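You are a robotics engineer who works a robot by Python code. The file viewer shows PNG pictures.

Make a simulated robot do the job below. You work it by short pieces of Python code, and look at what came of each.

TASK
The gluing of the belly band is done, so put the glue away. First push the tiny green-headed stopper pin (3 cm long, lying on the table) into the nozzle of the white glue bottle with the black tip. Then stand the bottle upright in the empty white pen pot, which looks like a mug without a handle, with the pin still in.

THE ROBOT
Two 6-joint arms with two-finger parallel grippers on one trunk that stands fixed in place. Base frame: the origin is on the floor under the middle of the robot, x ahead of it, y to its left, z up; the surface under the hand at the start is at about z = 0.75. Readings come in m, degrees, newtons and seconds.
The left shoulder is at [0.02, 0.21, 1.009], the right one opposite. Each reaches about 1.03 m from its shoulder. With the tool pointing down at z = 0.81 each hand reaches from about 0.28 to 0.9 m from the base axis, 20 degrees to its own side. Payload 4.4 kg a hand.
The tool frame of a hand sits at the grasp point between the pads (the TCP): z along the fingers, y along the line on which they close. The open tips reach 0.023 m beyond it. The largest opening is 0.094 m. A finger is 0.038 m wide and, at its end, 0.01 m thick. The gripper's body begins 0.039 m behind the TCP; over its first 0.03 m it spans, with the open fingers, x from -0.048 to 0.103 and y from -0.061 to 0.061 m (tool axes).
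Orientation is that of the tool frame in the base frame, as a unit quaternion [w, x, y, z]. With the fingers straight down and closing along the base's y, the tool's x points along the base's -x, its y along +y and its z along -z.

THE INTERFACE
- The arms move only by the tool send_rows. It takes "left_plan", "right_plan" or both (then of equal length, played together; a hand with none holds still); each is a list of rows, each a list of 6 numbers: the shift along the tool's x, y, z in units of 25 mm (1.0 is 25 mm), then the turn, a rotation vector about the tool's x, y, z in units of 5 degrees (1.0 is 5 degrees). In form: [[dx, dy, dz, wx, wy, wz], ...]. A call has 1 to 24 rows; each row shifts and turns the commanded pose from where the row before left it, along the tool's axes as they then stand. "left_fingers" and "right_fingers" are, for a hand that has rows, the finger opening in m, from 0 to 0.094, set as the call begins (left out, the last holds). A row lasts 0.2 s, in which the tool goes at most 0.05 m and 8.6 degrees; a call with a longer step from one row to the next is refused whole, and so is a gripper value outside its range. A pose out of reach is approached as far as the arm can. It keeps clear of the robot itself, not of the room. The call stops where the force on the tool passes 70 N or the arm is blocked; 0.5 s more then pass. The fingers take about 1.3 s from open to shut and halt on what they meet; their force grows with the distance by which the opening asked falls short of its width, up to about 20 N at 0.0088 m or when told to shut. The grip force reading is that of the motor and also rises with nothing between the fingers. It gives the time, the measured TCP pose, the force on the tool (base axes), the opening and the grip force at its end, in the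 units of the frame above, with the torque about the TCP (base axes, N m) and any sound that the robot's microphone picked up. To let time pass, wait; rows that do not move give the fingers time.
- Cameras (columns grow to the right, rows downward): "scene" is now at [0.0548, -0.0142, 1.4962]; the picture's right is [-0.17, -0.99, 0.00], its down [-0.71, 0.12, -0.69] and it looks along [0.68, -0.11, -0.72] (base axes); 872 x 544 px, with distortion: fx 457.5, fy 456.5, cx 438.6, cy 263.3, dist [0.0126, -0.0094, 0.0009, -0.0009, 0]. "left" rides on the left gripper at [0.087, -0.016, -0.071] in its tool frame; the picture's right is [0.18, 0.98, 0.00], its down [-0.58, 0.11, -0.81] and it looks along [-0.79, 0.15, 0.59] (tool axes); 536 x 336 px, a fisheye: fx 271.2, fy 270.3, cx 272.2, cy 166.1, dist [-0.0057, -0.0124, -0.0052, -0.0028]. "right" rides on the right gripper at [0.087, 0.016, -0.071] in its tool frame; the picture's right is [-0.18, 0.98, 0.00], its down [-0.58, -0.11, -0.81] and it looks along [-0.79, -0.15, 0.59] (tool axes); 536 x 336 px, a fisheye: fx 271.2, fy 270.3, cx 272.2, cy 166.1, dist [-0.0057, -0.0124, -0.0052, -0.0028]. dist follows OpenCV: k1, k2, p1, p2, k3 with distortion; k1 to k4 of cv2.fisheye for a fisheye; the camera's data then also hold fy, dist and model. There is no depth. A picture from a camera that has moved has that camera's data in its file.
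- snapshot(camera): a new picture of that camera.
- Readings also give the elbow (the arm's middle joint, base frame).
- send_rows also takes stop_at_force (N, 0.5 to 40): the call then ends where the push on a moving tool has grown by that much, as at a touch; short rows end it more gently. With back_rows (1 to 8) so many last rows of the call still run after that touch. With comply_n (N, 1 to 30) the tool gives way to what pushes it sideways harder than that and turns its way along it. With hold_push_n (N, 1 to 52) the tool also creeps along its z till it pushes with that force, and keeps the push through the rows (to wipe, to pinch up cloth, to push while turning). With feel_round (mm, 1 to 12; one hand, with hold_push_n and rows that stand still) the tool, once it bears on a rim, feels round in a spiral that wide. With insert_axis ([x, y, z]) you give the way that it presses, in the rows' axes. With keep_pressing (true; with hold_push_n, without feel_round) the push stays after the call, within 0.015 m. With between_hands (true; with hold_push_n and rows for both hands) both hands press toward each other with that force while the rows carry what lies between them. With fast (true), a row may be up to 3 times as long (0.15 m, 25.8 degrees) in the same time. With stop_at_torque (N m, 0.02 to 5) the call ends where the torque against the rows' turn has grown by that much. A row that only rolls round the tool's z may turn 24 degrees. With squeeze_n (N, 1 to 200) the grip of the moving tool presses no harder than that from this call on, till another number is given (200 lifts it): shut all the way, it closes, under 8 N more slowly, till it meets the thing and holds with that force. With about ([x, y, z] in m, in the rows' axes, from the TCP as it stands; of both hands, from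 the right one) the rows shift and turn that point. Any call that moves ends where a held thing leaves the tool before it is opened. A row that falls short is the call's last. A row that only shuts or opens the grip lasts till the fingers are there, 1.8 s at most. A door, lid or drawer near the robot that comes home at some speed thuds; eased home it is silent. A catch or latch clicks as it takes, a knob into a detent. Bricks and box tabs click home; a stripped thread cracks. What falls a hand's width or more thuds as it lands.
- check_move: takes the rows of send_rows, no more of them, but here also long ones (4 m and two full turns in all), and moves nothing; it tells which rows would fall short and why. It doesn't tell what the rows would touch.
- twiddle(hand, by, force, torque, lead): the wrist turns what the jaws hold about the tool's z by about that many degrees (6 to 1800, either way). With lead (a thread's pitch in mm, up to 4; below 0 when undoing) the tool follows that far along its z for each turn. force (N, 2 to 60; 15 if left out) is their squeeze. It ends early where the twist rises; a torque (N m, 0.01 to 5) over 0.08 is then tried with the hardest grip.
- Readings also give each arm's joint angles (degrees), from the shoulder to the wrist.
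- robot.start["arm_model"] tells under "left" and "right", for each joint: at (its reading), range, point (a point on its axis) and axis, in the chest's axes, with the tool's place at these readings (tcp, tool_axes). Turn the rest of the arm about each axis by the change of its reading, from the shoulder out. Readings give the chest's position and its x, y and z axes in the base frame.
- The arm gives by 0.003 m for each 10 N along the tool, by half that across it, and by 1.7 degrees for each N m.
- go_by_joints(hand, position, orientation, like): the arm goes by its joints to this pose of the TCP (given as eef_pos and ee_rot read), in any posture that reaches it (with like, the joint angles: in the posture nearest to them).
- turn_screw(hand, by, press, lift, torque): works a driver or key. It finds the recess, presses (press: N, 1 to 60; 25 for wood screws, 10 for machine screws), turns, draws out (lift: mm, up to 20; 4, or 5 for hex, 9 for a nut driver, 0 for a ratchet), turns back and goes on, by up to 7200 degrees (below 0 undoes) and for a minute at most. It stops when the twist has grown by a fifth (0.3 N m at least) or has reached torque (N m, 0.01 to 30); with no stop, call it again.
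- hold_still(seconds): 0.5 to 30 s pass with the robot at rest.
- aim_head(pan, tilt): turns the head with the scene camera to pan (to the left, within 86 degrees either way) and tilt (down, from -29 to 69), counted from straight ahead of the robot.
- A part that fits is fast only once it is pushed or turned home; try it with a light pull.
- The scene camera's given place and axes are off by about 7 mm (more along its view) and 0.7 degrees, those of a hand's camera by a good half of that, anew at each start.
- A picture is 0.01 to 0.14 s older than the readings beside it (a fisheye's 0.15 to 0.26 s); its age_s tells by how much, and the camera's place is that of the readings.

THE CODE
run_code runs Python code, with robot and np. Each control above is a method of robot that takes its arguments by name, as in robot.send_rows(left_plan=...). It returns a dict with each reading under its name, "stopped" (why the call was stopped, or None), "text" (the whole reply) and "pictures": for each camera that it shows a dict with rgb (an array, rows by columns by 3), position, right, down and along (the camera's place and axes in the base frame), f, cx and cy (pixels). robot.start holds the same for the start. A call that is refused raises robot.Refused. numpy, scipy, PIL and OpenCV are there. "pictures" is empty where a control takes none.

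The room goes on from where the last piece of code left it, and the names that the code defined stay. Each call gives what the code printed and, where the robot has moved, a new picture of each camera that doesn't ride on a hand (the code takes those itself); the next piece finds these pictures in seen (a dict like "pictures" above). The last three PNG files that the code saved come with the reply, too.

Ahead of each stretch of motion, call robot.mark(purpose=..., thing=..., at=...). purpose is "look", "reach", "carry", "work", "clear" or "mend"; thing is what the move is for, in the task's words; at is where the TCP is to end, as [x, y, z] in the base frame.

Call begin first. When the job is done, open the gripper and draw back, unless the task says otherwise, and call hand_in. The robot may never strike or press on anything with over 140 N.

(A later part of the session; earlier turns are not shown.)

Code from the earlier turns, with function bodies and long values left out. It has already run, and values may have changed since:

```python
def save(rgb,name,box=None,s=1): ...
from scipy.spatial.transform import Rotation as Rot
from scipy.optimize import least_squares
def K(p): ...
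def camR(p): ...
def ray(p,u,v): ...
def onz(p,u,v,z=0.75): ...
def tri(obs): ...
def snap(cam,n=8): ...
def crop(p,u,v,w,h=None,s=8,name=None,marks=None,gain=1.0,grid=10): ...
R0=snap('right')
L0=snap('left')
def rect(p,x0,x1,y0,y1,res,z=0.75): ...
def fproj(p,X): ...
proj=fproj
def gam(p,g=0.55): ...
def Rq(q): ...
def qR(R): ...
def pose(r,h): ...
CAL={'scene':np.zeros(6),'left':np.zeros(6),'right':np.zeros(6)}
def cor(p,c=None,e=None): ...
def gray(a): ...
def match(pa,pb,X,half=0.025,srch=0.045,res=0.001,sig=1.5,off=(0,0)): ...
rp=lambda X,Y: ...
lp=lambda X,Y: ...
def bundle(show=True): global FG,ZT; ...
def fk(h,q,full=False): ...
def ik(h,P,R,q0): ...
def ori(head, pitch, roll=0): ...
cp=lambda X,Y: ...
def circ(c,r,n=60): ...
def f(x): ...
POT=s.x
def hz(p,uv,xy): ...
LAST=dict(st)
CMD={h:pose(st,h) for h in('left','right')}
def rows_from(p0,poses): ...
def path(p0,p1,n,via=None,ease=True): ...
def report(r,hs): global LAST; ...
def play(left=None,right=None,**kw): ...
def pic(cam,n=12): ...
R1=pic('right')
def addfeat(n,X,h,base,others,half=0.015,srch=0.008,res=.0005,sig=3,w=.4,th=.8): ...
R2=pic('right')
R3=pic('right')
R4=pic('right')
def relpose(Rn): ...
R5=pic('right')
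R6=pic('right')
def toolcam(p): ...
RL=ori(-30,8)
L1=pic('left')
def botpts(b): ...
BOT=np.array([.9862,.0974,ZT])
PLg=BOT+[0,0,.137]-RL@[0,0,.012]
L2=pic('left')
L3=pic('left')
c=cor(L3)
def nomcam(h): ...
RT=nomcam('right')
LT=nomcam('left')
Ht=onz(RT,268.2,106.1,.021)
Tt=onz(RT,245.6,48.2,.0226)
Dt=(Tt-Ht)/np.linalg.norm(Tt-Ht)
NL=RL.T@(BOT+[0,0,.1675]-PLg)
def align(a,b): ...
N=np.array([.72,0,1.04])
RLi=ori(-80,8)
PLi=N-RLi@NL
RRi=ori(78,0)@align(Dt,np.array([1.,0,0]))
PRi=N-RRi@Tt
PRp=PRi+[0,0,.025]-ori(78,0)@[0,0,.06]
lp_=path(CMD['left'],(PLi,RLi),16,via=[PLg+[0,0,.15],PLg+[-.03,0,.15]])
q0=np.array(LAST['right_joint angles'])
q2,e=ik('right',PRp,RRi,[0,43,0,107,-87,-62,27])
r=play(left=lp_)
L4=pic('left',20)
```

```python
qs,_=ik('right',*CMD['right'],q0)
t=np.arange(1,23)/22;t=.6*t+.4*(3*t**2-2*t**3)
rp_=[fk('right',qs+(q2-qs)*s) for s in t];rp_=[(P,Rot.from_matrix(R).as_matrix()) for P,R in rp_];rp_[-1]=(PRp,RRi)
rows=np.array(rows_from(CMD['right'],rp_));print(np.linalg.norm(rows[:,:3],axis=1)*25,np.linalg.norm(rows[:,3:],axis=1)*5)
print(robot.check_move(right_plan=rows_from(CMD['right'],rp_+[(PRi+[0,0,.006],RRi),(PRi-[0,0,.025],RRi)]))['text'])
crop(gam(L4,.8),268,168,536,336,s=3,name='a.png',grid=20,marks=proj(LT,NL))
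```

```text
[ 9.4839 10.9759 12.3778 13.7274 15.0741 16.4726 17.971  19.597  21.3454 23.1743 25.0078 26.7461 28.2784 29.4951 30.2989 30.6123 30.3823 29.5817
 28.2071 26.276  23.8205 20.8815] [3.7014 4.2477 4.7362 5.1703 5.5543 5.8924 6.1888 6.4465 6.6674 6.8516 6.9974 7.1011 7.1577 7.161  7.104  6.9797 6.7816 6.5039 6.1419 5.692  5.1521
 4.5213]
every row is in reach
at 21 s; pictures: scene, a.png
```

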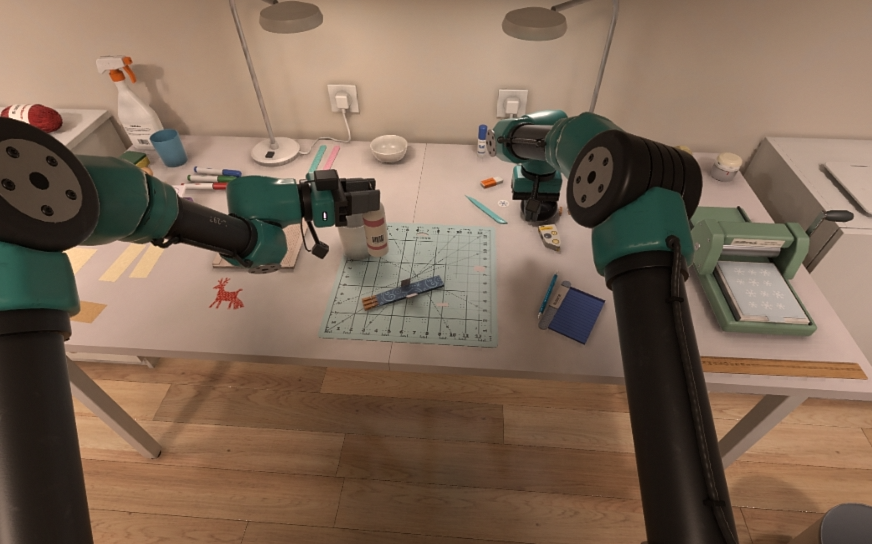

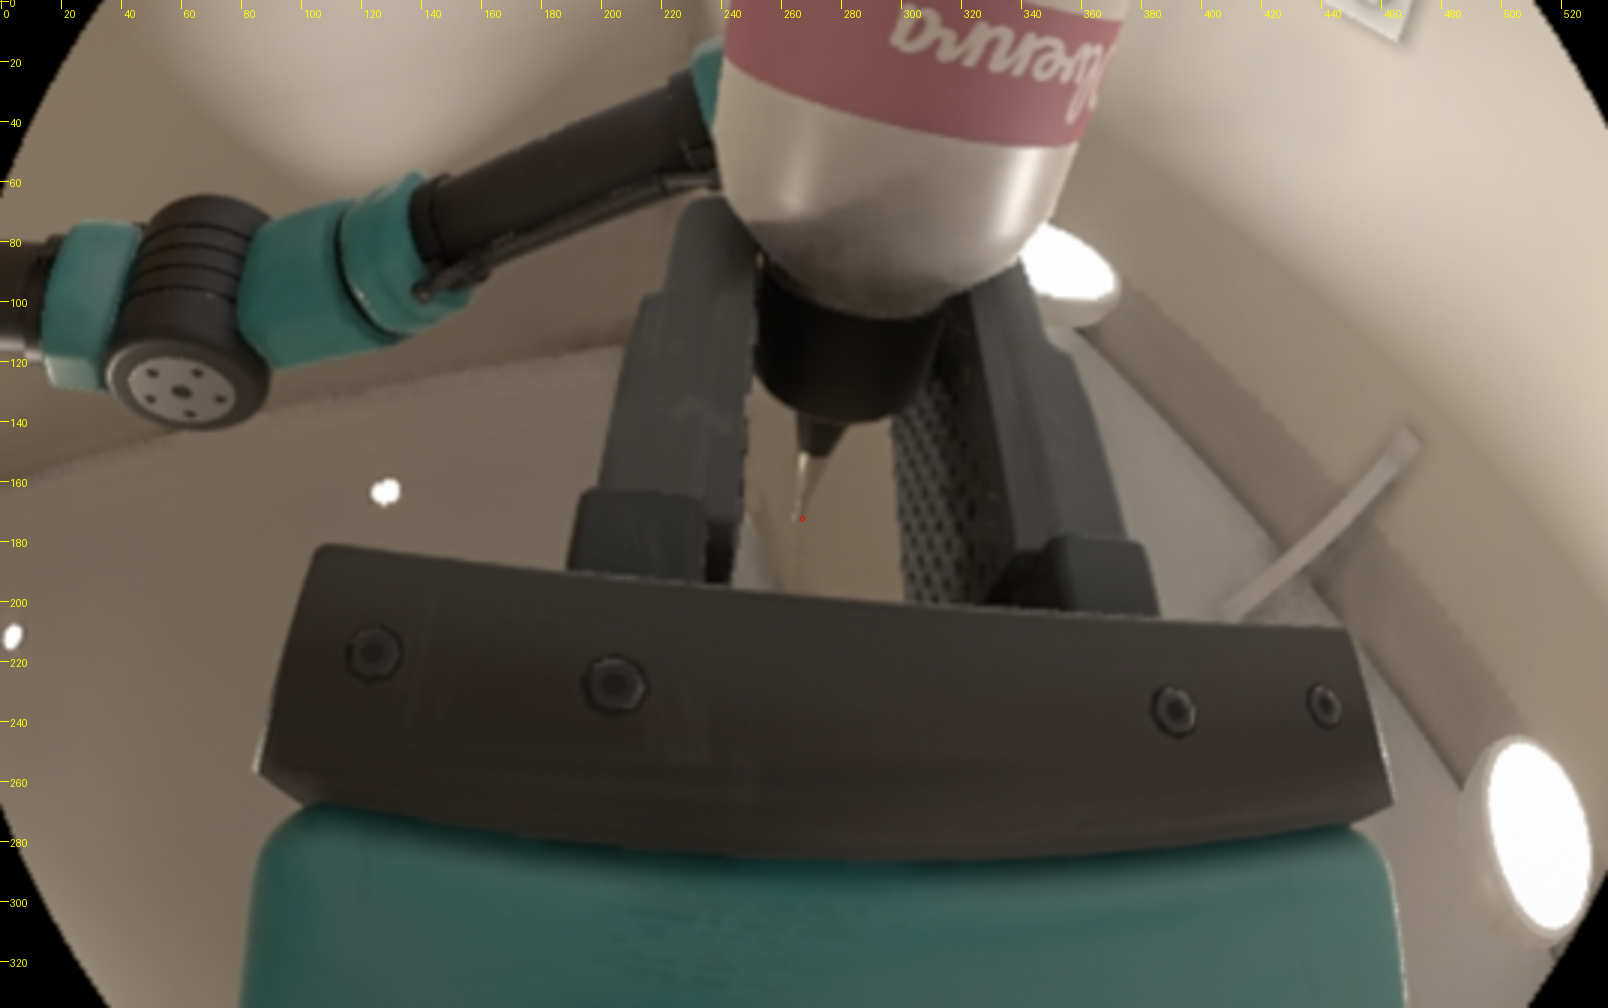

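```python
for back in(.09,.12,.15,.19):
    PRp=PRi+[0,0,.02]-ori(78,0)@[0,0,back];q2,e=ik('right',PRp,RRi,q2)
    try:
        robot.mark(purpose='carry',thing='green-headed stopper pin',at=PRp.tolist())
        r=robot.go_by_joints(hand='right',position=PRp.tolist(),orientation=qR(RRi).tolist(),like=q2.tolist())
        CMD['right']=(PRp,RRi);report(r,['left','right']);break
    except robot.Refused as ex: print(back,ex)
L5=pic('left',20);R7=pic('right',20)
crop(gam(L5,.8),268,168,536,336,s=3,name='a.png',grid=20,marks=proj(LT,NL));crop(gam(R7,.8),268,168,536,336,s=3,name='b.png',grid=20,marks=np.vstack([proj(cor(R7),N),proj(RT,Tt)]))
```

```text
0.09 it found no way there; nothing moved
0.12 it found no way there; nothing moved
0.15 it found no way there; nothing moved
0.19 it found no way there; nothing moved
at 21 s; pictures: scene, a.png, b.png
```

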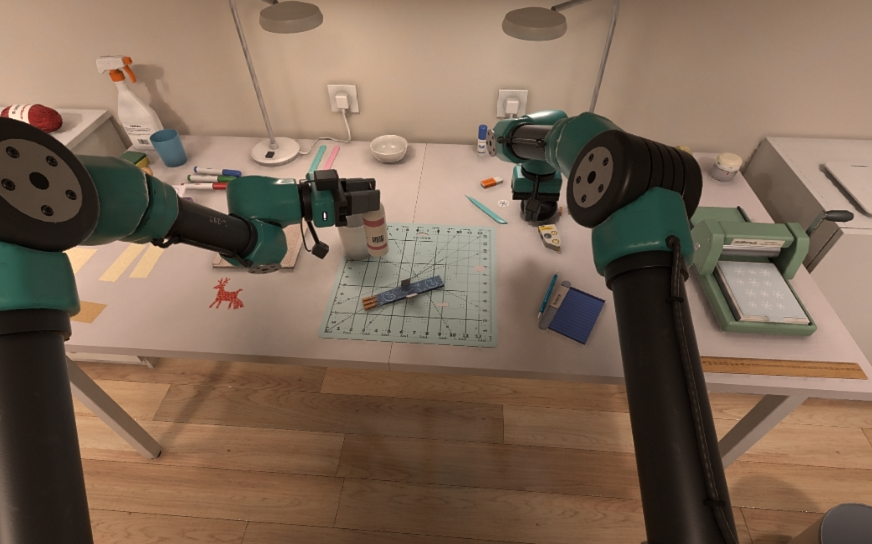

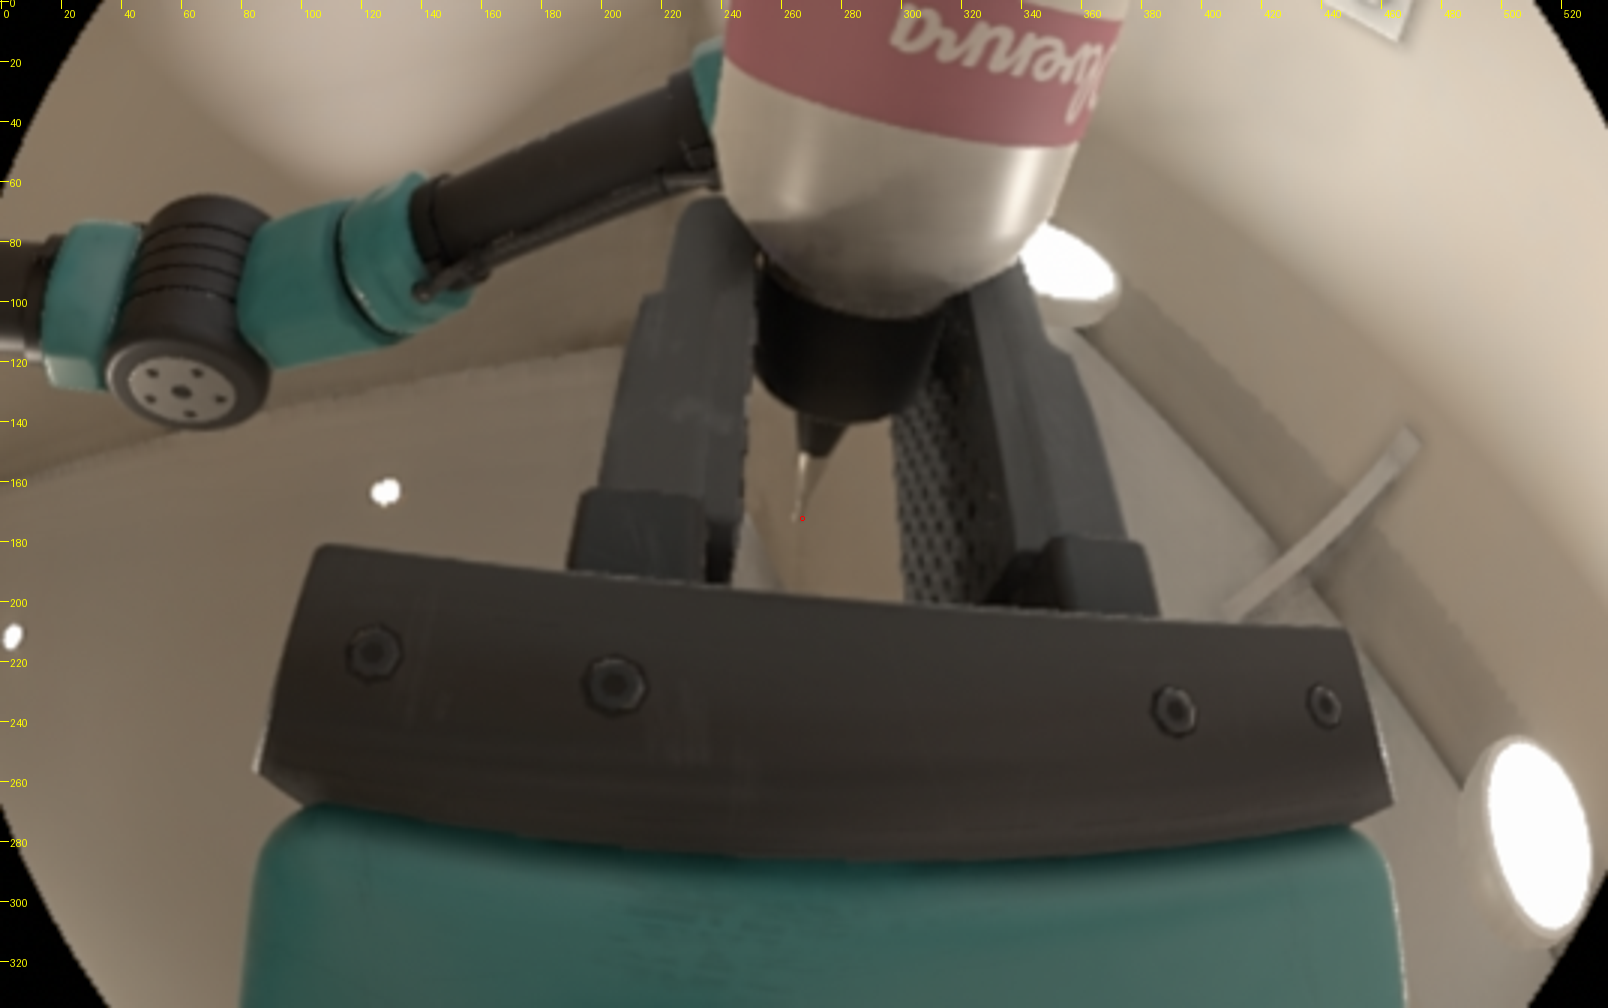

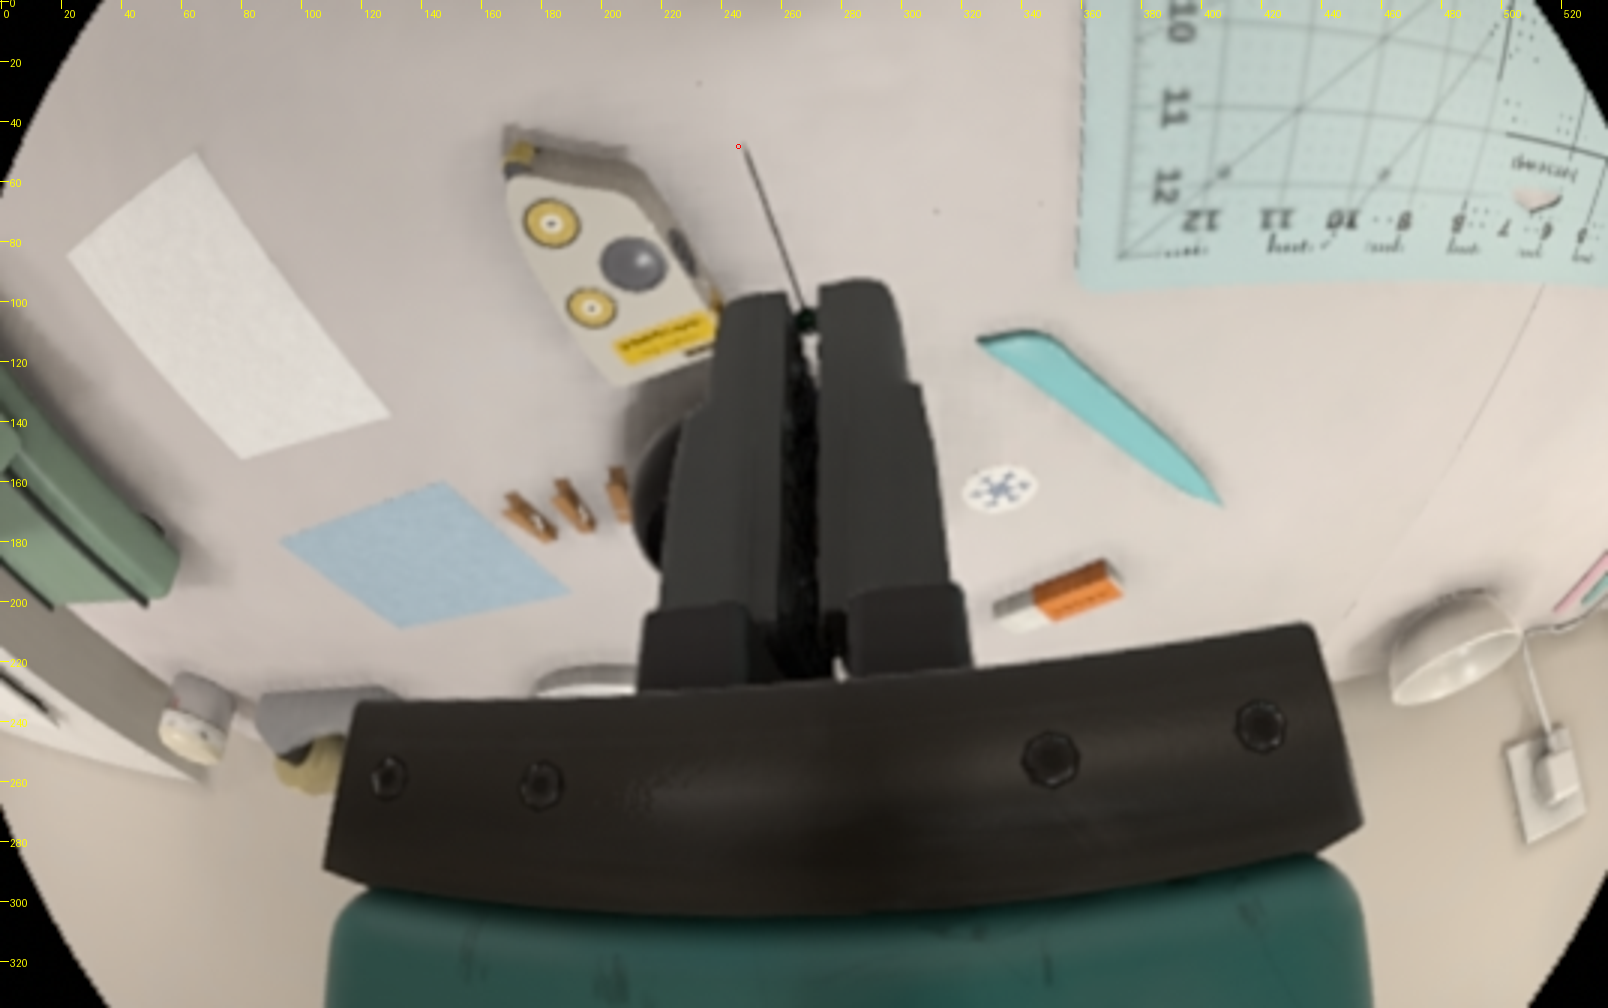

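```python
PRp=PRi+[0,0,.018]-ori(78,0)@[0,0,.035];q2,e=ik('right',PRp,RRi,q2)
sm=lambda x:(lambda t:3*t*t-2*t**3)(np.clip(x,0,1))
P0=CMD['right'][0];via=PRp-ori(78,0)@[0,0,.16]+[.06,0,0]
dense=[];q=qs.copy();Q=[]
for s in np.linspace(0,1,201):
    P=(1-s)**2*P0+2*s*(1-s)*via+s*s*PRp
    w=.55*sm(s/.42)+.45*sm((s-.56)/.44)
    q[5]=qs[5]+(q2[5]-qs[5])*s;q[4]=qs[4]+(q2[4]-qs[4])*w;q[6]=qs[6]+(q2[6]-qs[6])*sm(s/.42)
    def f(x):
        qq=q.copy();qq[[0,1,3]]=x;return (fk('right',qq)[0]-P)*1000
    q[[0,1,3]]=least_squares(f,q[[0,1,3]]).x;Q.append(q.copy());dense.append((P,Rot.from_matrix(fk('right',q)[1]).as_matrix()))
rw=np.array(rows_from(dense[0],dense[1:]));L=np.r_[0,np.cumsum(np.hypot(np.linalg.norm(rw[:,3:],axis=1)*5/8.6,.5*np.linalg.norm(rw[:,:3],axis=1)/2))];print(L[-1])
n=22;t=np.arange(1,n+1)/n;t=.6*t+.4*(3*t**2-2*t**3);ii=[int(np.argmin(abs(L-L[-1]*x))) for x in t]
rp_=[dense[i] for i in ii];rp_[-1]=(PRp,RRi)
rows=np.array(rows_from(CMD['right'],rp_))
for i,r_ in zip(ii,rows):print(Q[i].round(0),dense[i][0],round(np.linalg.norm(r_[:3])*25,1),round(np.linalg.norm(r_[3:])*5,1))
print(robot.check_move(right_plan=rows.tolist())['text'])
```

```text
15.463725686517913
[  2.  57.   0.  64. -24.  58.  20.] [ 0.7957 -0.3262  0.8908] 21.2 3.8
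[  1.  53.   0.  70. -26.  53.  22.] [ 0.7907 -0.316   0.908 ] 20.6 4.1
[ -1.  50.   0.  75. -30.  48.  24.] [ 0.7858 -0.3057  0.9245] 20.1 4.6
[ -2.  47.   0.  81. -36.  42.  28.] [ 0.7804 -0.294   0.9421] 21.9 5.5
[ -3.  44.   0.  87. -42.  36.  31.] [ 0.7752 -0.2822  0.9589] 21.2 5.7
[ -3.  42.   0.  92. -48.  30.  35.] [ 0.7702 -0.2702  0.9747] 20.5 5.6
[ -4.  39.   0.  97. -55.  24.  39.] [ 0.7642 -0.2554  0.9928] 24.1 6.7
[ -4.  36.   0. 101. -60.  17.  42.] [ 0.7585 -0.2404  1.0095] 23.1 6.6
[ -4.  34.   0. 103. -62.  10.  43.] [ 0.753  -0.2253  1.0248] 22.2 6.6
[ -4.  33.   0. 105. -62.   3.  43.] [ 0.7478 -0.2099  1.0387] 21.4 6.7
[ -4.  32.   0. 107. -62.  -5.  43.] [ 0.7423 -0.193   1.0523] 22.4 7.2
[ -4.  31.   0. 109. -62. -12.  43.] [ 0.7375 -0.1772  1.0633] 19.8 6.6
[ -4.  31.   0. 110. -65. -19.  43.] [ 0.7326 -0.1599  1.0738] 20.9 7.5
[ -3.  31.   0. 110. -70. -26.  43.] [ 0.7287 -0.1452  1.0812] 16.9 6.9
[ -2.  32.   0. 110. -74. -31.  43.] [ 0.7253 -0.1319  1.0869] 14.9 6.6
[ -2.  33.   0. 109. -78. -36.  43.] [ 0.7224 -0.1199  1.0912] 13.0 6.1
[ -1.  34.   0. 108. -83. -42.  43.] [ 0.7197 -0.1079  1.0948] 12.9 6.2
[ -1.  35.   0. 107. -87. -47.  43.] [ 0.7171 -0.0958  1.0977] 12.7 6.1
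[ -1.  37.   0. 105. -90. -52.  43.] [ 0.7146 -0.0835  1.0998] 12.7 5.9
[ -1.  38.   0. 104. -92. -56.  43.] [ 0.7125 -0.0727  1.101 ] 11.1 4.9
[ -1.  40.   0. 102. -94. -60.  43.] [ 0.7108 -0.0634  1.1016] 9.5 4.1
[ -1.  41.   0. 101. -94. -64.  43.] [ 0.7092 -0.0541  1.1018] 9.5 4.0
every row is in reach
at 21 s; pictures: scene
```

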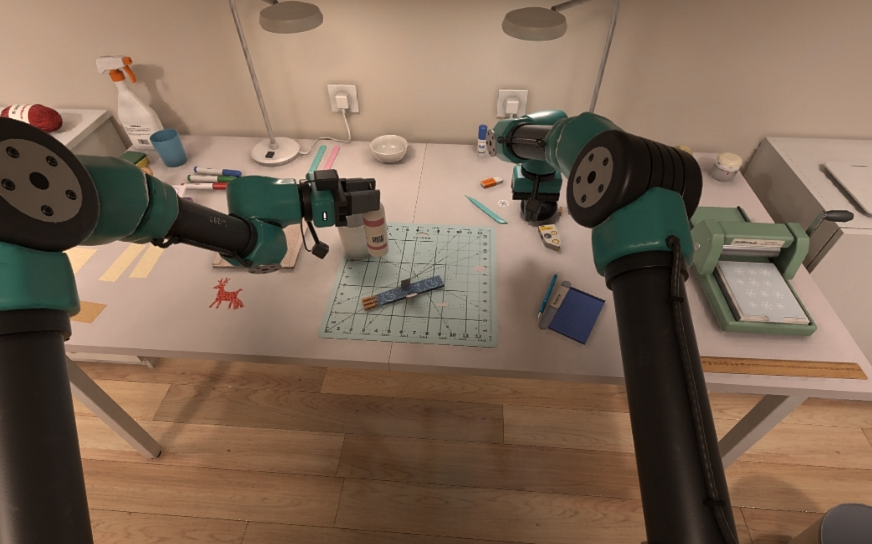

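```python
robot.mark(purpose='carry',thing='green-headed stopper pin',at=PRp.tolist())
r=play(right=rp_);report(r,['left'])
L6=pic('left',20);R8=pic('right',20)
crop(gam(L6,.8),268,168,536,336,s=3,name='a.png',grid=20,marks=proj(LT,NL));crop(gam(R8,.8),268,168,536,336,s=3,name='b.png',grid=20,marks=np.vstack([proj(cor(R8),N),proj(RT,Tt)]))
```

```text
t 25.7 stopped None ["right joints allow a turn about the tool's z of: [130.0, -210.0]"]
right [ 0.7087 -0.054   1.1012] err mm [-0.49  0.07 -0.64] deg [ 0.17 -0.27  0.1 ] F [0.3, -0.3, 0.3] M [-0.01, 0.0, 0.0] open 0.003 grip 20.4 q [-1.2, 40.9, 0.0, 101.2, -93.9, -63.8, 42.8]
t 25.7 stopped None ["right joints allow a turn about the tool's z of: [130.0, -210.0]"]
left [0.7185 0.0112 1.01  ] err mm [ 0.56 -0.5  -1.17] deg [-0.06 -0.01  0.  ] F [0.3, 0.3, -0.7] M [0.02, -0.02, 0.05] open 0.025 grip 19.8 q [-2.4, 49.2, 0.0, 99.5, -94.2, -59.6, 32.0]
at 26 s; pictures: scene, a.png, b.png
```

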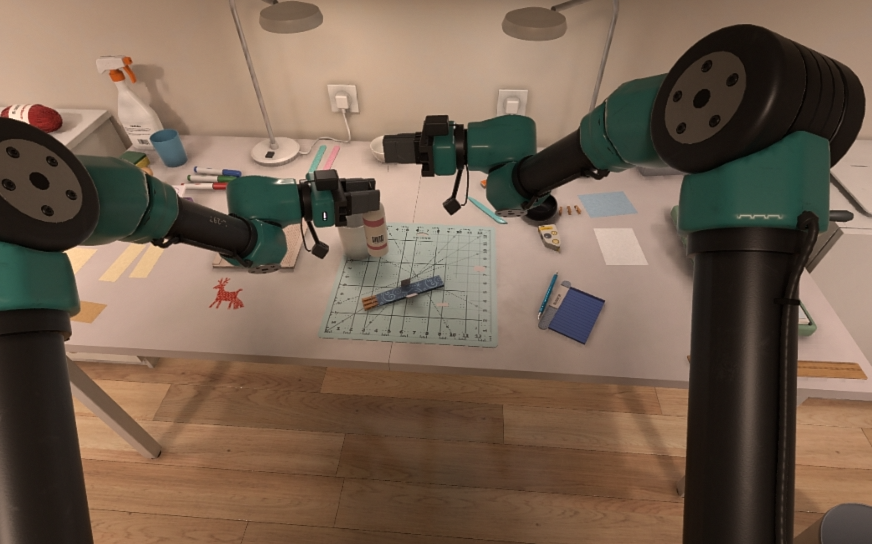

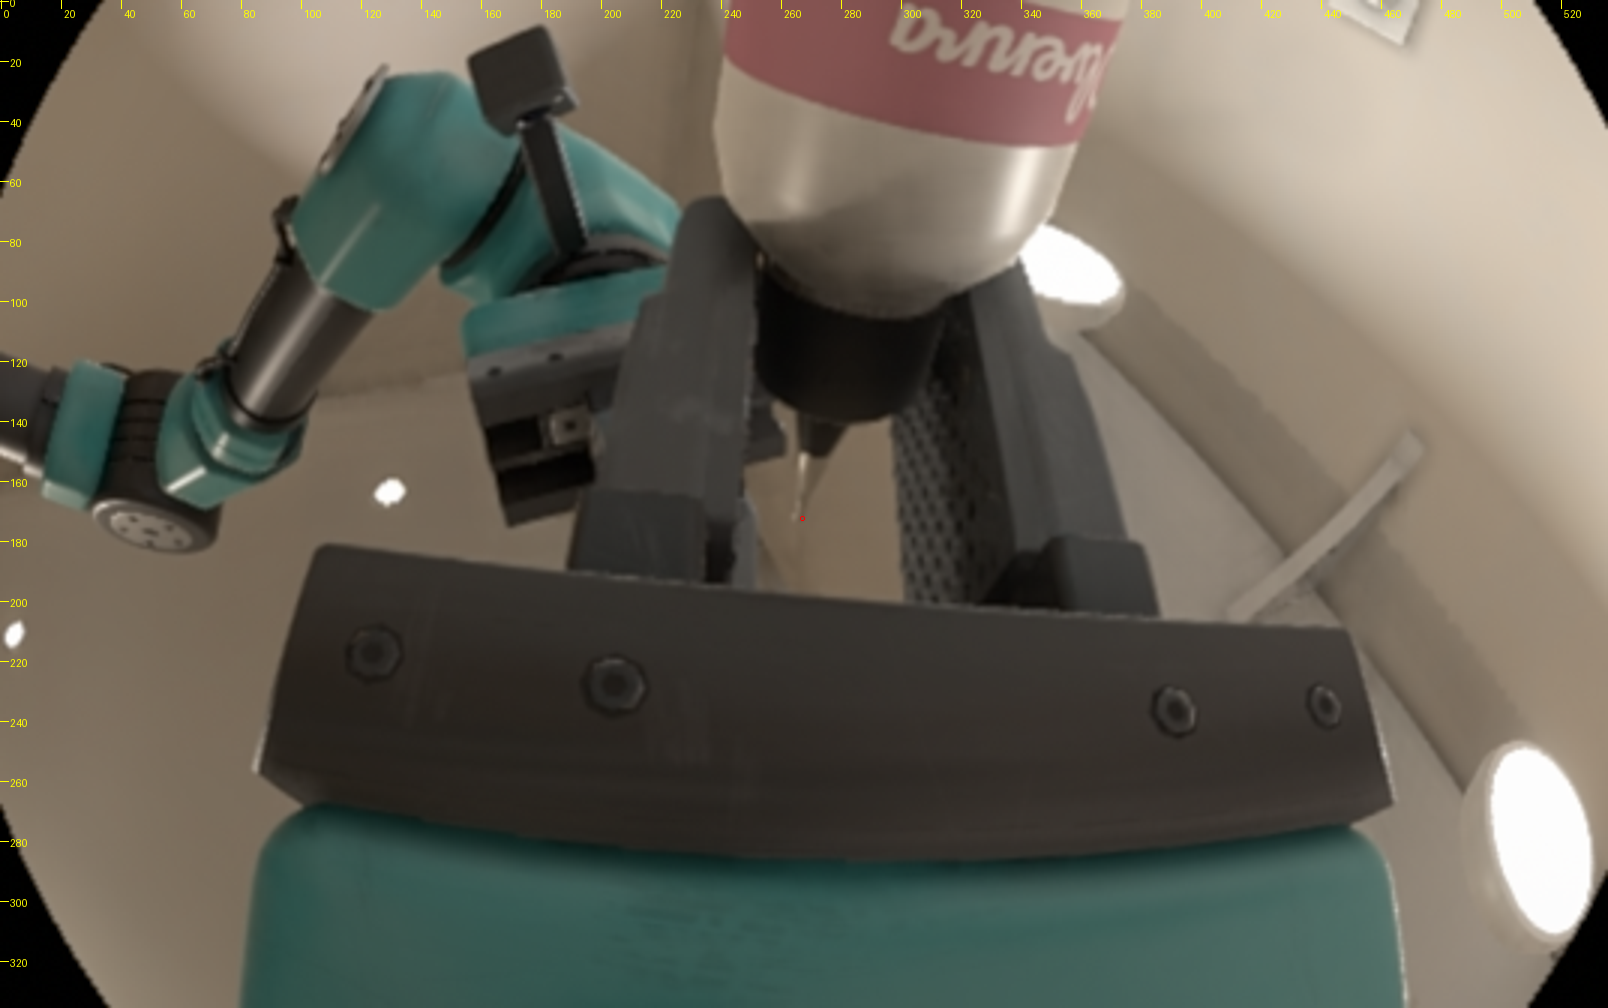

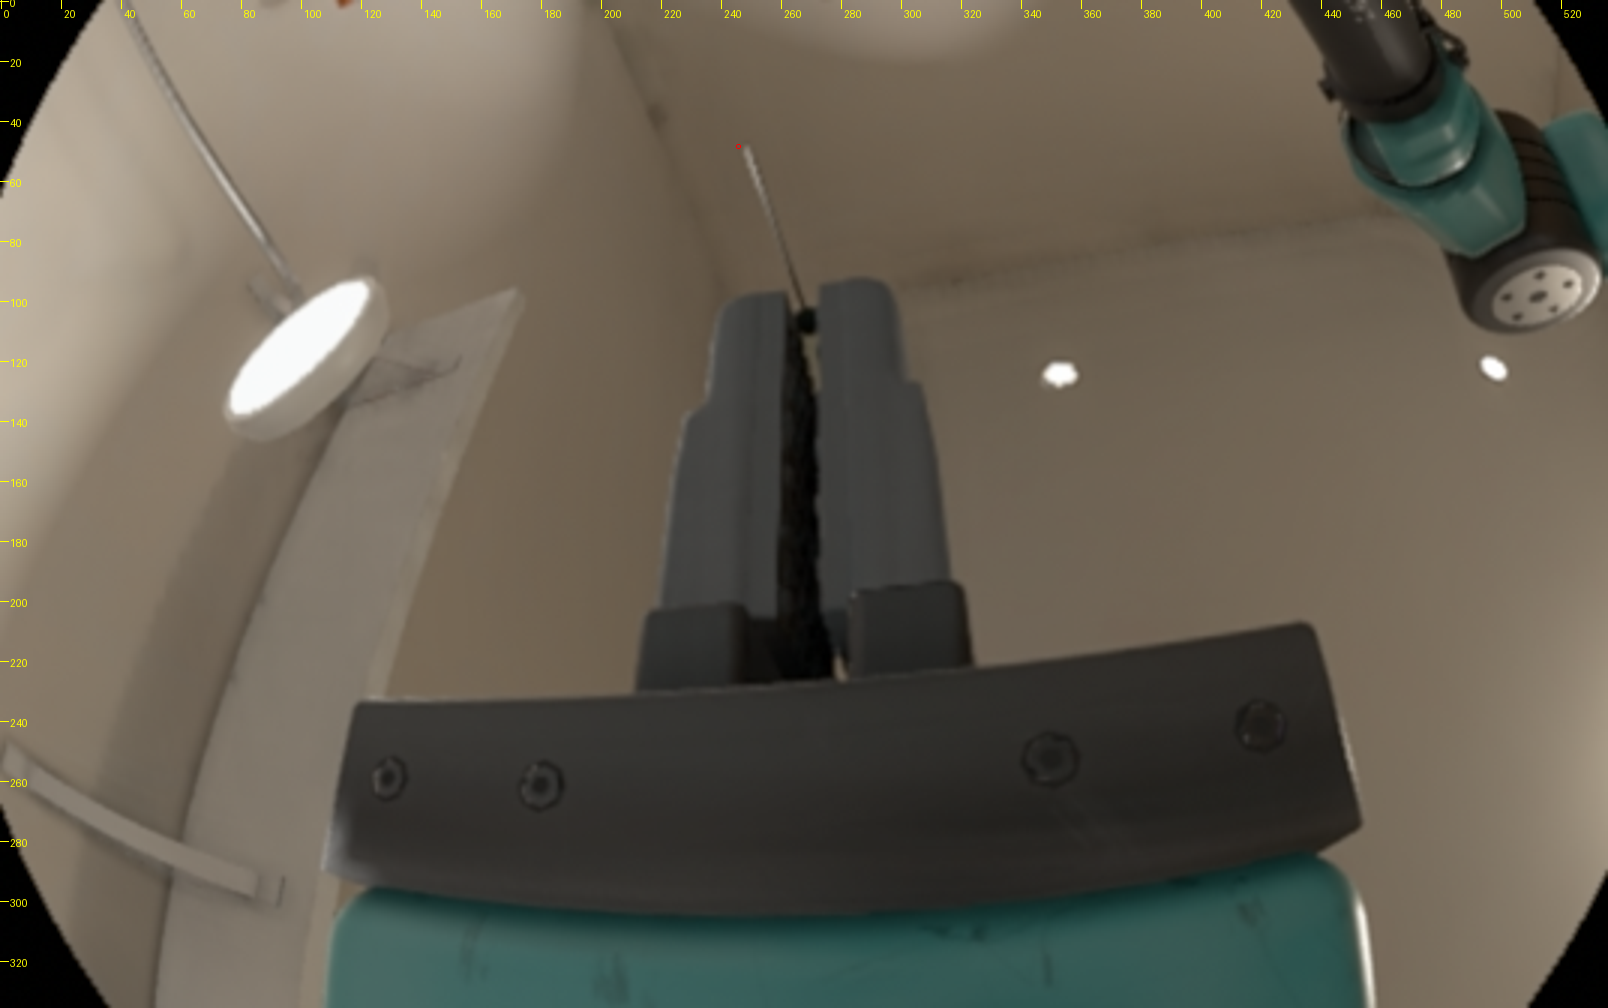

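```python
Ht=onz(RT,268.2,106.6,.021);Tt=onz(RT,247.9,48.0,.0228);Dt=(Tt-Ht)/np.linalg.norm(Tt-Ht);print(Ht,Tt,Dt)
d=ray(LT,264.8,174);NL=LT['position']+d*((NL-LT['position'])@d);print(NL)
PLm=np.array([.7185,.0112,1.0102]);N=PLm+RLi@NL
RRi=ori(78,0)@align(Dt,np.array([1.,0,0]));PRi=N-RRi@Tt
P1=PRi+[0,0,.007]
robot.mark(purpose='carry',thing='green-headed stopper pin',at=P1.tolist())
r=play(right=path(CMD['right'],(P1,RRi),7,via=[P1+[0,0,.009],P1+[0,0,.005]]))
L7=pic('left',30);R9=pic('right',30)
def enh(p,u,v,w,h,s,name=None,marks=None):
    a=np.asarray(p['rgb'],float);x0=int(round(u-w/2));y0=max(0,int(round(v-h/2)));sub=a[y0:y0+h,x0:x0+w];lo,hi=np.percentile(sub,[.5,99.8]);q=dict(p);q['rgb']=255*np.clip((a-lo)/(hi-lo),0,1)**.85
    return crop(q,u,y0+h/2,w,h,s,name,marks,grid=5)
enh(L7,268,170,60,64,15,'a.png');enh(R9,250,55,90,110,9,'b.png')
```

```text
[ 0.0142 -0.0009  0.021 ] [ 0.0423 -0.0028  0.0228] [ 0.9957 -0.0678  0.0639]
[-0.0308 -0.001   0.0071]
t 27.5 stopped None ["right joints allow a turn about the tool's z of: [130.0, -210.0]"]
right [ 0.7151 -0.019   1.0907] err mm [-0.3   0.73  0.2 ] deg [-0.03 -0.06  0.11] F [0.5, 0.1, 0.6] M [0.03, -0.03, -0.01] open 0.003 grip 19.9 q [-4.0, 43.3, 0.0, 100.1, -91.2, -61.6, 39.7]
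at 27 s; pictures: scene, a.png, b.png
```

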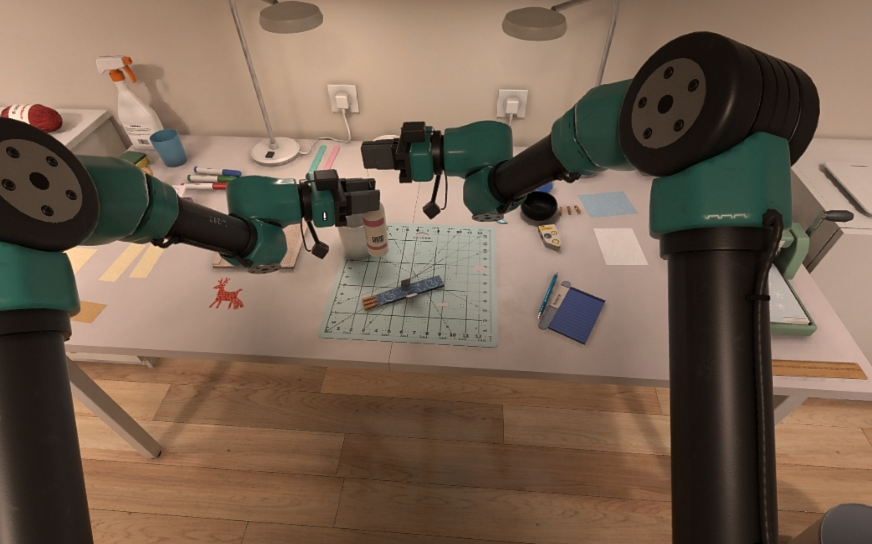

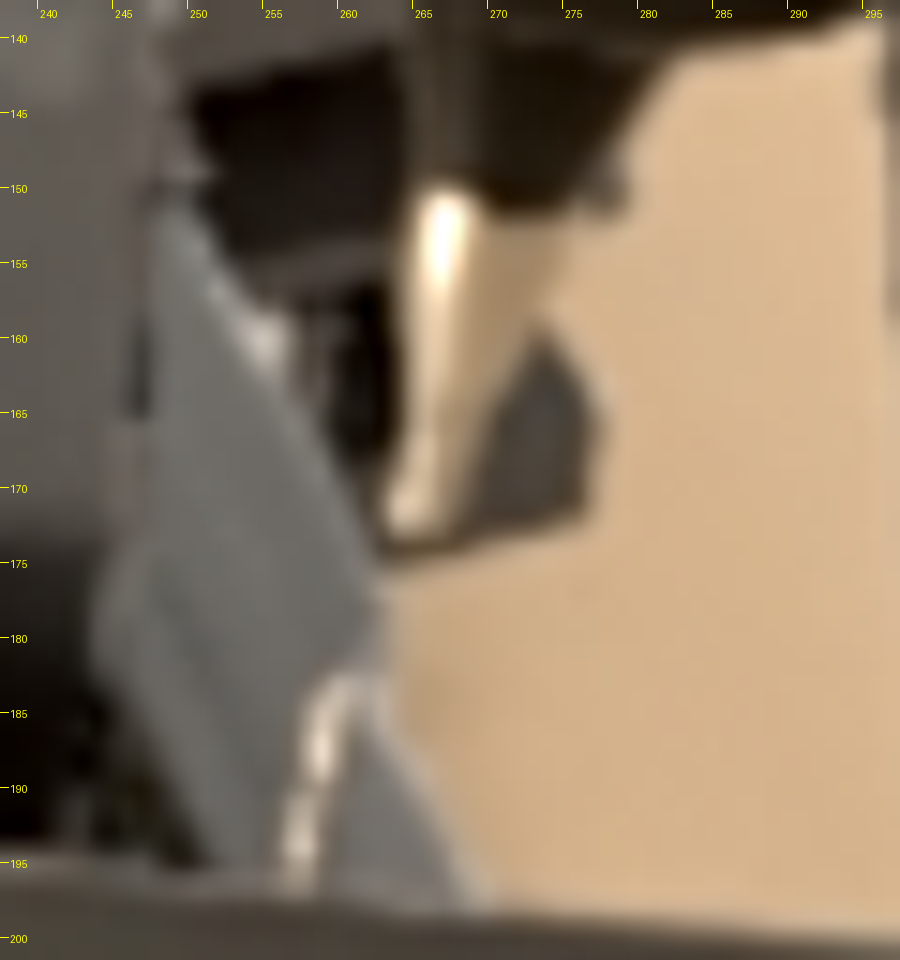

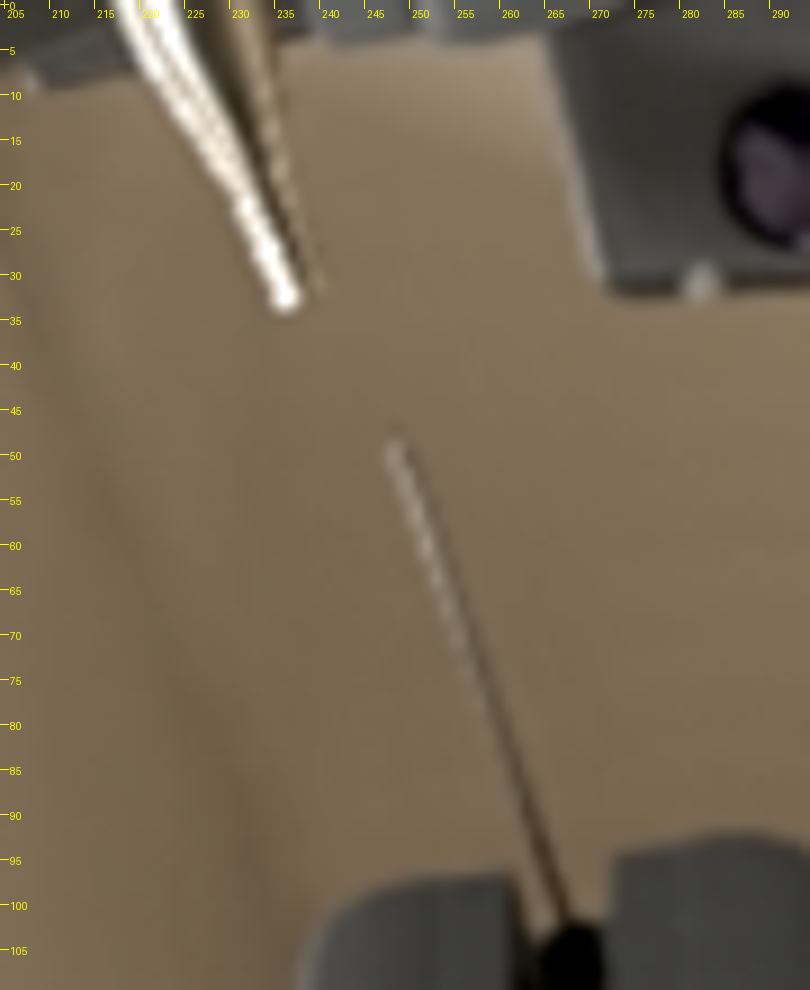

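```python
def wcam(T,P,R):
    q=dict(T);q['position']=P+R@T['position']
    for k in('right','down','along'):q[k]=R@T[k]
    return q
def offs(ln,rn,lp,rp):
    cl=wcam(LT,PLm,RLi);cr=wcam(RT,*CMD['right'])
    Xn,en=tri([(cl,*ln),(cr,*rn)]);Xp,ep=tri([(cl,*lp),(cr,*rp)]);print('nozzle',Xn,np.round(en,1).ravel(),'pin',Xp,np.round(ep,1).ravel(),'pin-nozzle mm',((Xp-Xn)*1000).round(2));return Xn,Xp,cl,cr
Xn,Xp,cl,cr=offs((265.4,172.1),(237.7,32.2),(260.0,182.8),(248.5,47.7))
for cc in(cl,cr):print((proj(cc,Xn+np.eye(3)*.001)-proj(cc,Xn)).T)
print('tip in tool',RRi.T@(Xp-CMD['right'][0]),Tt)
zz=np.arange(-.03,.04,.004)[:,None]*[0,0,1]
enh(L7,272,165,50,70,14,'a.png',np.vstack([proj(cl,Xn+zz)-proj(cl,Xn)+[265.4,172.1],proj(cl,Xp+zz[8:])-proj(cl,Xp)+[260,182.8]]));enh(R9,240,35,56,70,14,'b.png',np.vstack([proj(cr,Xn+zz)-proj(cr,Xn)+[237.7,32.2],proj(cr,Xp+zz[8:])-proj(cr,Xp)+[248.5,47.7]]))
S2=pic('scene',4);crop(S2,370,190,90,140,s=7,name='c.png',marks=proj(cor(S2),Xn+np.arange(-.1675,.04,.02)[:,None]*[0,0,1]))
np.set_printoptions(linewidth=220)
g=L7['rgb'].mean(-1);print('   ',np.arange(254,276))
for y in range(160,198):print(y,g[y,254:276].round().astype(int))
g=R9['rgb'].mean(-1);print('  ',np.arange(226,258))
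for y in range(20,60):print(y,g[y,226:258].round().astype(int))
```

```text
nozzle [ 0.7202 -0.0013  1.0395] [ 0.6 -0.3  0.9  0.2] pin [ 0.7185 -0.0005  1.0467] [ 0.8 -0.4  1.3  0.2] pin-nozzle mm [-1.7   0.8   7.19]
[[ 1.9385  0.3772 -0.3211]
 [-0.0613  1.483   1.3374]]
[[-2.5911  0.8829  0.8855]
 [ 0.5224 -1.1308  2.4448]]
tip in tool [ 0.0425 -0.002   0.0222] [ 0.0423 -0.0028  0.0228]
    [254 255 256 257 258 259 260 261 262 263 264 265 266 267 268 269 270 271 272 273 274 275]
160 [82 93 82 53 34 33 27 16  9 11 33 70 95 95 79 69 65 65 62 52 53 70]
161 [72 88 78 52 34 32 20 11  9  8 27 67 94 93 78 68 66 64 57 43 40 56]
162 [62 73 70 49 35 34 19 11 11  8 26 66 93 90 76 68 66 62 49 36 32 42]
163 [55 61 63 48 37 37 22 13 12  9 26 66 90 85 74 68 63 56 41 33 31 33]
164 [52 55 59 51 43 36 21 14 13  9 26 65 86 77 69 65 57 45 35 32 32 31]
165 [51 53 57 57 49 34 19 15 15 10 26 64 82 71 65 60 49 35 32 33 33 32]
166 [51 51 54 59 53 34 17 13 12 10 28 66 82 70 65 58 44 31 31 33 33 32]
167 [50 50 52 57 55 42 22 13 12 14 38 75 89 72 65 55 41 32 32 34 34 32]
168 [50 50 51 53 56 51 30 18 18 24 48 81 90 71 62 50 37 32 33 33 33 32]
169 [50 50 50 52 56 56 39 28 26 35 59 83 86 68 58 44 33 31 32 33 33 32]
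170 [50 50 50 50 54 55 48 37 30 43 75 90 84 65 54 42 32 31 32 33 32 30]
171 [51 50 50 50 52 54 53 42 32 51 89 95 82 63 49 38 31 31 31 31 31 32]
172 [51 50 50 50 51 53 56 48 37 48 83 85 72 58 43 34 31 30 31 32 37 45]
173 [52 51 50 50 51 52 55 53 43 39 58 60 54 46 35 34 39 42 46 50 57 66]
174 [52 52 51 50 50 51 53 55 47 34 35 37 38 38 40 49 60 67 74 79 82 84]
175 [52 52 51 50 50 50 52 56 53 46 45 50 56 62 66 72 77 80 83 86 86 86]
176 [52 52 51 50 50 50 51 55 59 63 65 69 74 77 80 82 83 84 84 85 85 84]
177 [51 52 51 50 50 50 50 52 60 72 78 80 80 81 82 82 83 83 84 84 84 84]
178 [50 51 51 50 50 49 50 49 54 65 76 80 81 80 81 81 82 83 83 83 84 84]
179 [50 50 51 50 49 49 49 49 54 65 75 79 79 79 80 80 81 82 83 83 84 84]
180 [50 50 51 50 49 49 49 51 58 66 74 78 79 79 79 80 81 82 82 83 84 84]
181 [49 50 51 51 50 49 50 55 61 67 74 77 78 79 80 80 81 82 83 83 84 84]
182 [49 50 50 50 49 50 57 63 66 69 74 76 76 77 79 80 81 82 82 83 84 85]
183 [48 49 50 50 51 62 79 79 76 78 77 75 74 76 77 79 80 82 83 83 84 85]
184 [47 49 49 50 60 78 88 81 77 83 78 74 74 75 77 79 80 82 82 83 84 85]
185 [47 48 49 51 69 91 85 72 72 83 78 74 74 76 78 79 80 82 83 83 84 84]
186 [46 47 48 51 72 95 79 63 66 79 77 74 74 76 78 79 81 83 84 84 84 85]
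187 [ 45  47  47  51  79 105  76  55  59  71  78  77  76  77  79  80  81  83  84  84  85  85]
188 [ 45  46  46  51  78 104  73  51  54  63  74  80  80  79  79  80  81  82  83  84  84  85]
189 [45 44 45 51 71 89 65 51 52 57 67 78 82 80 79 80 81 82 83 84 84 85]
190 [46 44 45 55 65 68 56 51 53 56 61 72 79 79 79 80 81 82 83 83 84 85]
191 [47 45 49 67 76 65 54 52 53 54 56 64 72 78 79 80 80 81 82 83 84 84]
192 [47 46 50 73 80 60 50 51 53 53 54 58 66 76 79 79 80 81 82 83 84 84]
193 [48 46 52 80 86 56 47 51 52 53 54 55 61 71 77 79 80 81 82 83 84 84]
194 [47 45 55 85 91 58 47 50 52 53 53 54 57 65 76 79 80 81 81 83 84 85]
195 [47 46 53 72 75 52 47 51 52 53 53 53 54 61 75 80 81 80 82 83 84 85]
196 [51 51 57 67 66 50 49 53 56 56 54 54 54 58 70 79 82 81 81 83 85 86]
197 [46 46 51 56 55 46 47 50 53 55 55 56 56 57 64 75 79 77 77 80 82 85]
   [226 227 228 229 230 231 232 233 234 235 236 237 238 239 240 241 242 243 244 245 246 247 248 249 250 251 252 253 254 255 256 257]
20 [ 73  71  73  99 141 163 137  78  45  72  85  81  76  75  75  75  75  75  75  75  75  75  75  75  76  76  76  76  76  76  76  76]
21 [ 73  73  70  76 106 143 153 107  51  53  82  89  77  74  75  75  75  75  75  75  75  75  75  76  76  76  75  75  76  76  75  75]
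22 [ 73  73  72  69  85 141 184 138  65  44  79  90  78  74  75  75  75  75  76  75  75  75  75  75  76  76  75  75  75  75  75  75]
23 [ 73  73  72  69  82 138 180 144  86  43  59  78  78  74  74  75  75  75  75  75  75  75  75  75  75  76  75  75  76  76  76  76]
24 [ 73  73  72  70  74 110 154 168 131  64  45  72  80  71  73  74  74  75  75  75  75  75  75  75  75  76  75  75  76  76  76  75]
25 [ 73  73  72  71  68  85 136 178 149  81  45  72  82  73  73  74  74  74  75  75  75  75  75  75  75  76  76  75  75  75  76  76]
26 [ 72  73  72  72  69  72 105 154 176 128  63  56  73  76  73  74  74  74  74  75  75  75  75  75  75  75  75  75  75  75  75  75]
27 [ 72  72  72  72  70  67  83 147 207 180  94  47  68  76  68  72  74  74  74  74  74  74  74  74  75  75  75  74  75  75  75  75]
28 [ 72  72  73  72  71  67  78 138 197 181 106  52  65  76  70  72  74  74  74  74  74  74  74  74  74  75  75  75  75  75  75  75]
29 [ 72  72  72  72  71  69  70 101 156 188 143  76  59  71  74  72  73  74  73  74  74  74  74  74  74  75  75  75  75  74  75  75]
30 [ 71  72  72  71  72  70  67  77 129 185 170  98  58  73  80  73  72  73  74  74  74  74  74  74  75  75  75  75  75  74  74  75]
31 [ 71  72  72  71  72  71  69  69  95 152 189 130  71  74  84  77  73  73  74  74  74  74  75  75  75  74  74  75  75  75  75  75]
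32 [ 71  72  71  71  71  71  70  66  76 140 206 170  97  71  77  76  74  74  74  74  74  74  75  74  75  74  74  75  75  75  75  75]
33 [ 72  71  71  71  71  71  70  67  75 130 190 160  97  71  72  73  73  74  74  74  74  74  74  74  75  75  74  74  75  75  75  75]
34 [ 72  72  71  71  71  71  70  69  69  90 116 100  77  72  73  73  74  74  74  74  73  74  74  74  75  75  75  74  75  75  75  75]
35 [72 72 72 71 71 71 71 70 69 70 72 71 72 73 73 73 74 73 73 74 73 74 74 74 74 75 74 74 74 75 74 74]
36 [72 72 71 71 71 71 70 70 70 70 71 72 73 73 73 73 73 73 73 73 73 73 74 74 74 74 74 74 74 74 74 74]
37 [72 72 71 71 71 70 70 70 70 71 71 72 73 73 73 73 73 73 73 73 73 73 73 74 74 74 74 74 74 74 74 74]
38 [72 72 71 71 71 70 70 70 70 71 71 72 72 72 73 73 73 72 73 73 73 73 73 73 73 73 74 73 73 73 74 74]
39 [71 72 72 71 71 71 70 70 70 71 71 71 72 72 72 73 72 72 72 72 73 73 73 73 73 73 73 73 73 73 74 74]
40 [71 71 71 71 71 71 70 70 70 70 70 71 71 71 72 72 72 72 72 72 72 72 72 72 73 73 73 73 73 73 74 74]
41 [71 71 70 71 71 70 70 69 70 70 70 71 71 71 71 72 72 71 72 72 72 72 72 72 72 72 72 73 73 73 73 74]
42 [71 71 70 71 70 70 69 69 70 70 70 70 71 71 71 72 72 72 71 72 72 72 72 72 73 72 72 72 73 73 73 74]
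43 [71 71 70 71 70 70 69 69 70 70 70 70 70 71 71 71 71 72 71 71 72 72 72 72 72 72 72 73 73 73 73 73]
44 [71 71 70 70 70 70 69 69 69 69 70 70 70 71 71 71 71 71 71 71 72 72 72 72 72 72 72 72 72 73 72 73]
45 [72 71 70 70 70 70 69 69 69 69 70 70 70 70 71 71 71 71 71 71 71 71 72 72 72 72 72 72 72 72 72 73]
46 [71 70 70 69 70 69 69 69 69 69 70 70 70 70 71 71 71 71 71 71 71 71 70 70 72 72 72 72 72 72 72 72]
47 [71 71 70 70 69 69 69 69 69 69 69 70 70 70 70 70 70 70 71 70 71 70 67 67 71 72 72 72 72 72 72 72]
48 [71 71 70 70 69 69 69 69 68 69 69 69 69 70 70 70 70 70 70 71 71 70 71 71 70 71 72 71 71 71 72 72]
49 [71 70 70 69 69 69 69 68 68 68 68 69 69 69 70 70 70 70 70 70 70 73 83 80 68 69 71 71 71 71 72 72]
50 [71 71 70 69 69 68 68 69 69 68 68 69 69 69 70 70 70 70 70 70 70 76 90 84 61 66 70 71 71 71 72 72]
51 [70 70 70 69 69 68 68 68 69 68 68 69 69 69 69 70 70 70 70 70 70 75 88 84 66 64 69 71 71 71 72 72]
52 [70 70 70 69 69 68 68 68 68 68 68 69 69 69 69 70 70 70 70 70 70 71 81 88 83 64 66 70 71 71 71 72]
53 [70 70 69 69 69 68 68 68 68 68 68 69 69 70 70 70 69 69 69 70 70 69 74 89 90 65 65 70 71 71 71 71]
54 [70 69 69 69 69 68 68 68 68 68 68 69 69 69 69 69 69 69 69 70 70 69 73 86 90 72 66 68 70 70 71 71]
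55 [70 70 69 69 69 68 68 68 68 68 68 69 69 69 69 69 69 69 69 70 70 70 71 79 88 85 67 65 69 70 70 70]
56 [70 70 69 69 69 69 68 68 67 68 68 69 69 69 69 69 69 69 70 70 70 70 69 73 87 95 68 63 69 70 70 70]
57 [70 70 69 69 69 68 68 68 68 68 68 68 69 69 69 69 69 69 69 70 70 70 69 72 86 97 73 64 69 70 70 70]
58 [70 69 69 69 68 69 68 68 67 68 68 68 68 69 69 68 69 69 69 69 70 70 69 71 80 90 81 67 65 69 70 70]
59 [70 70 69 69 68 68 68 68 68 67 68 67 68 68 69 69 69 69 69 69 69 69 69 69 73 84 91 70 62 68 70 70]
at 27 s; pictures: a.png, b.png, c.png
```

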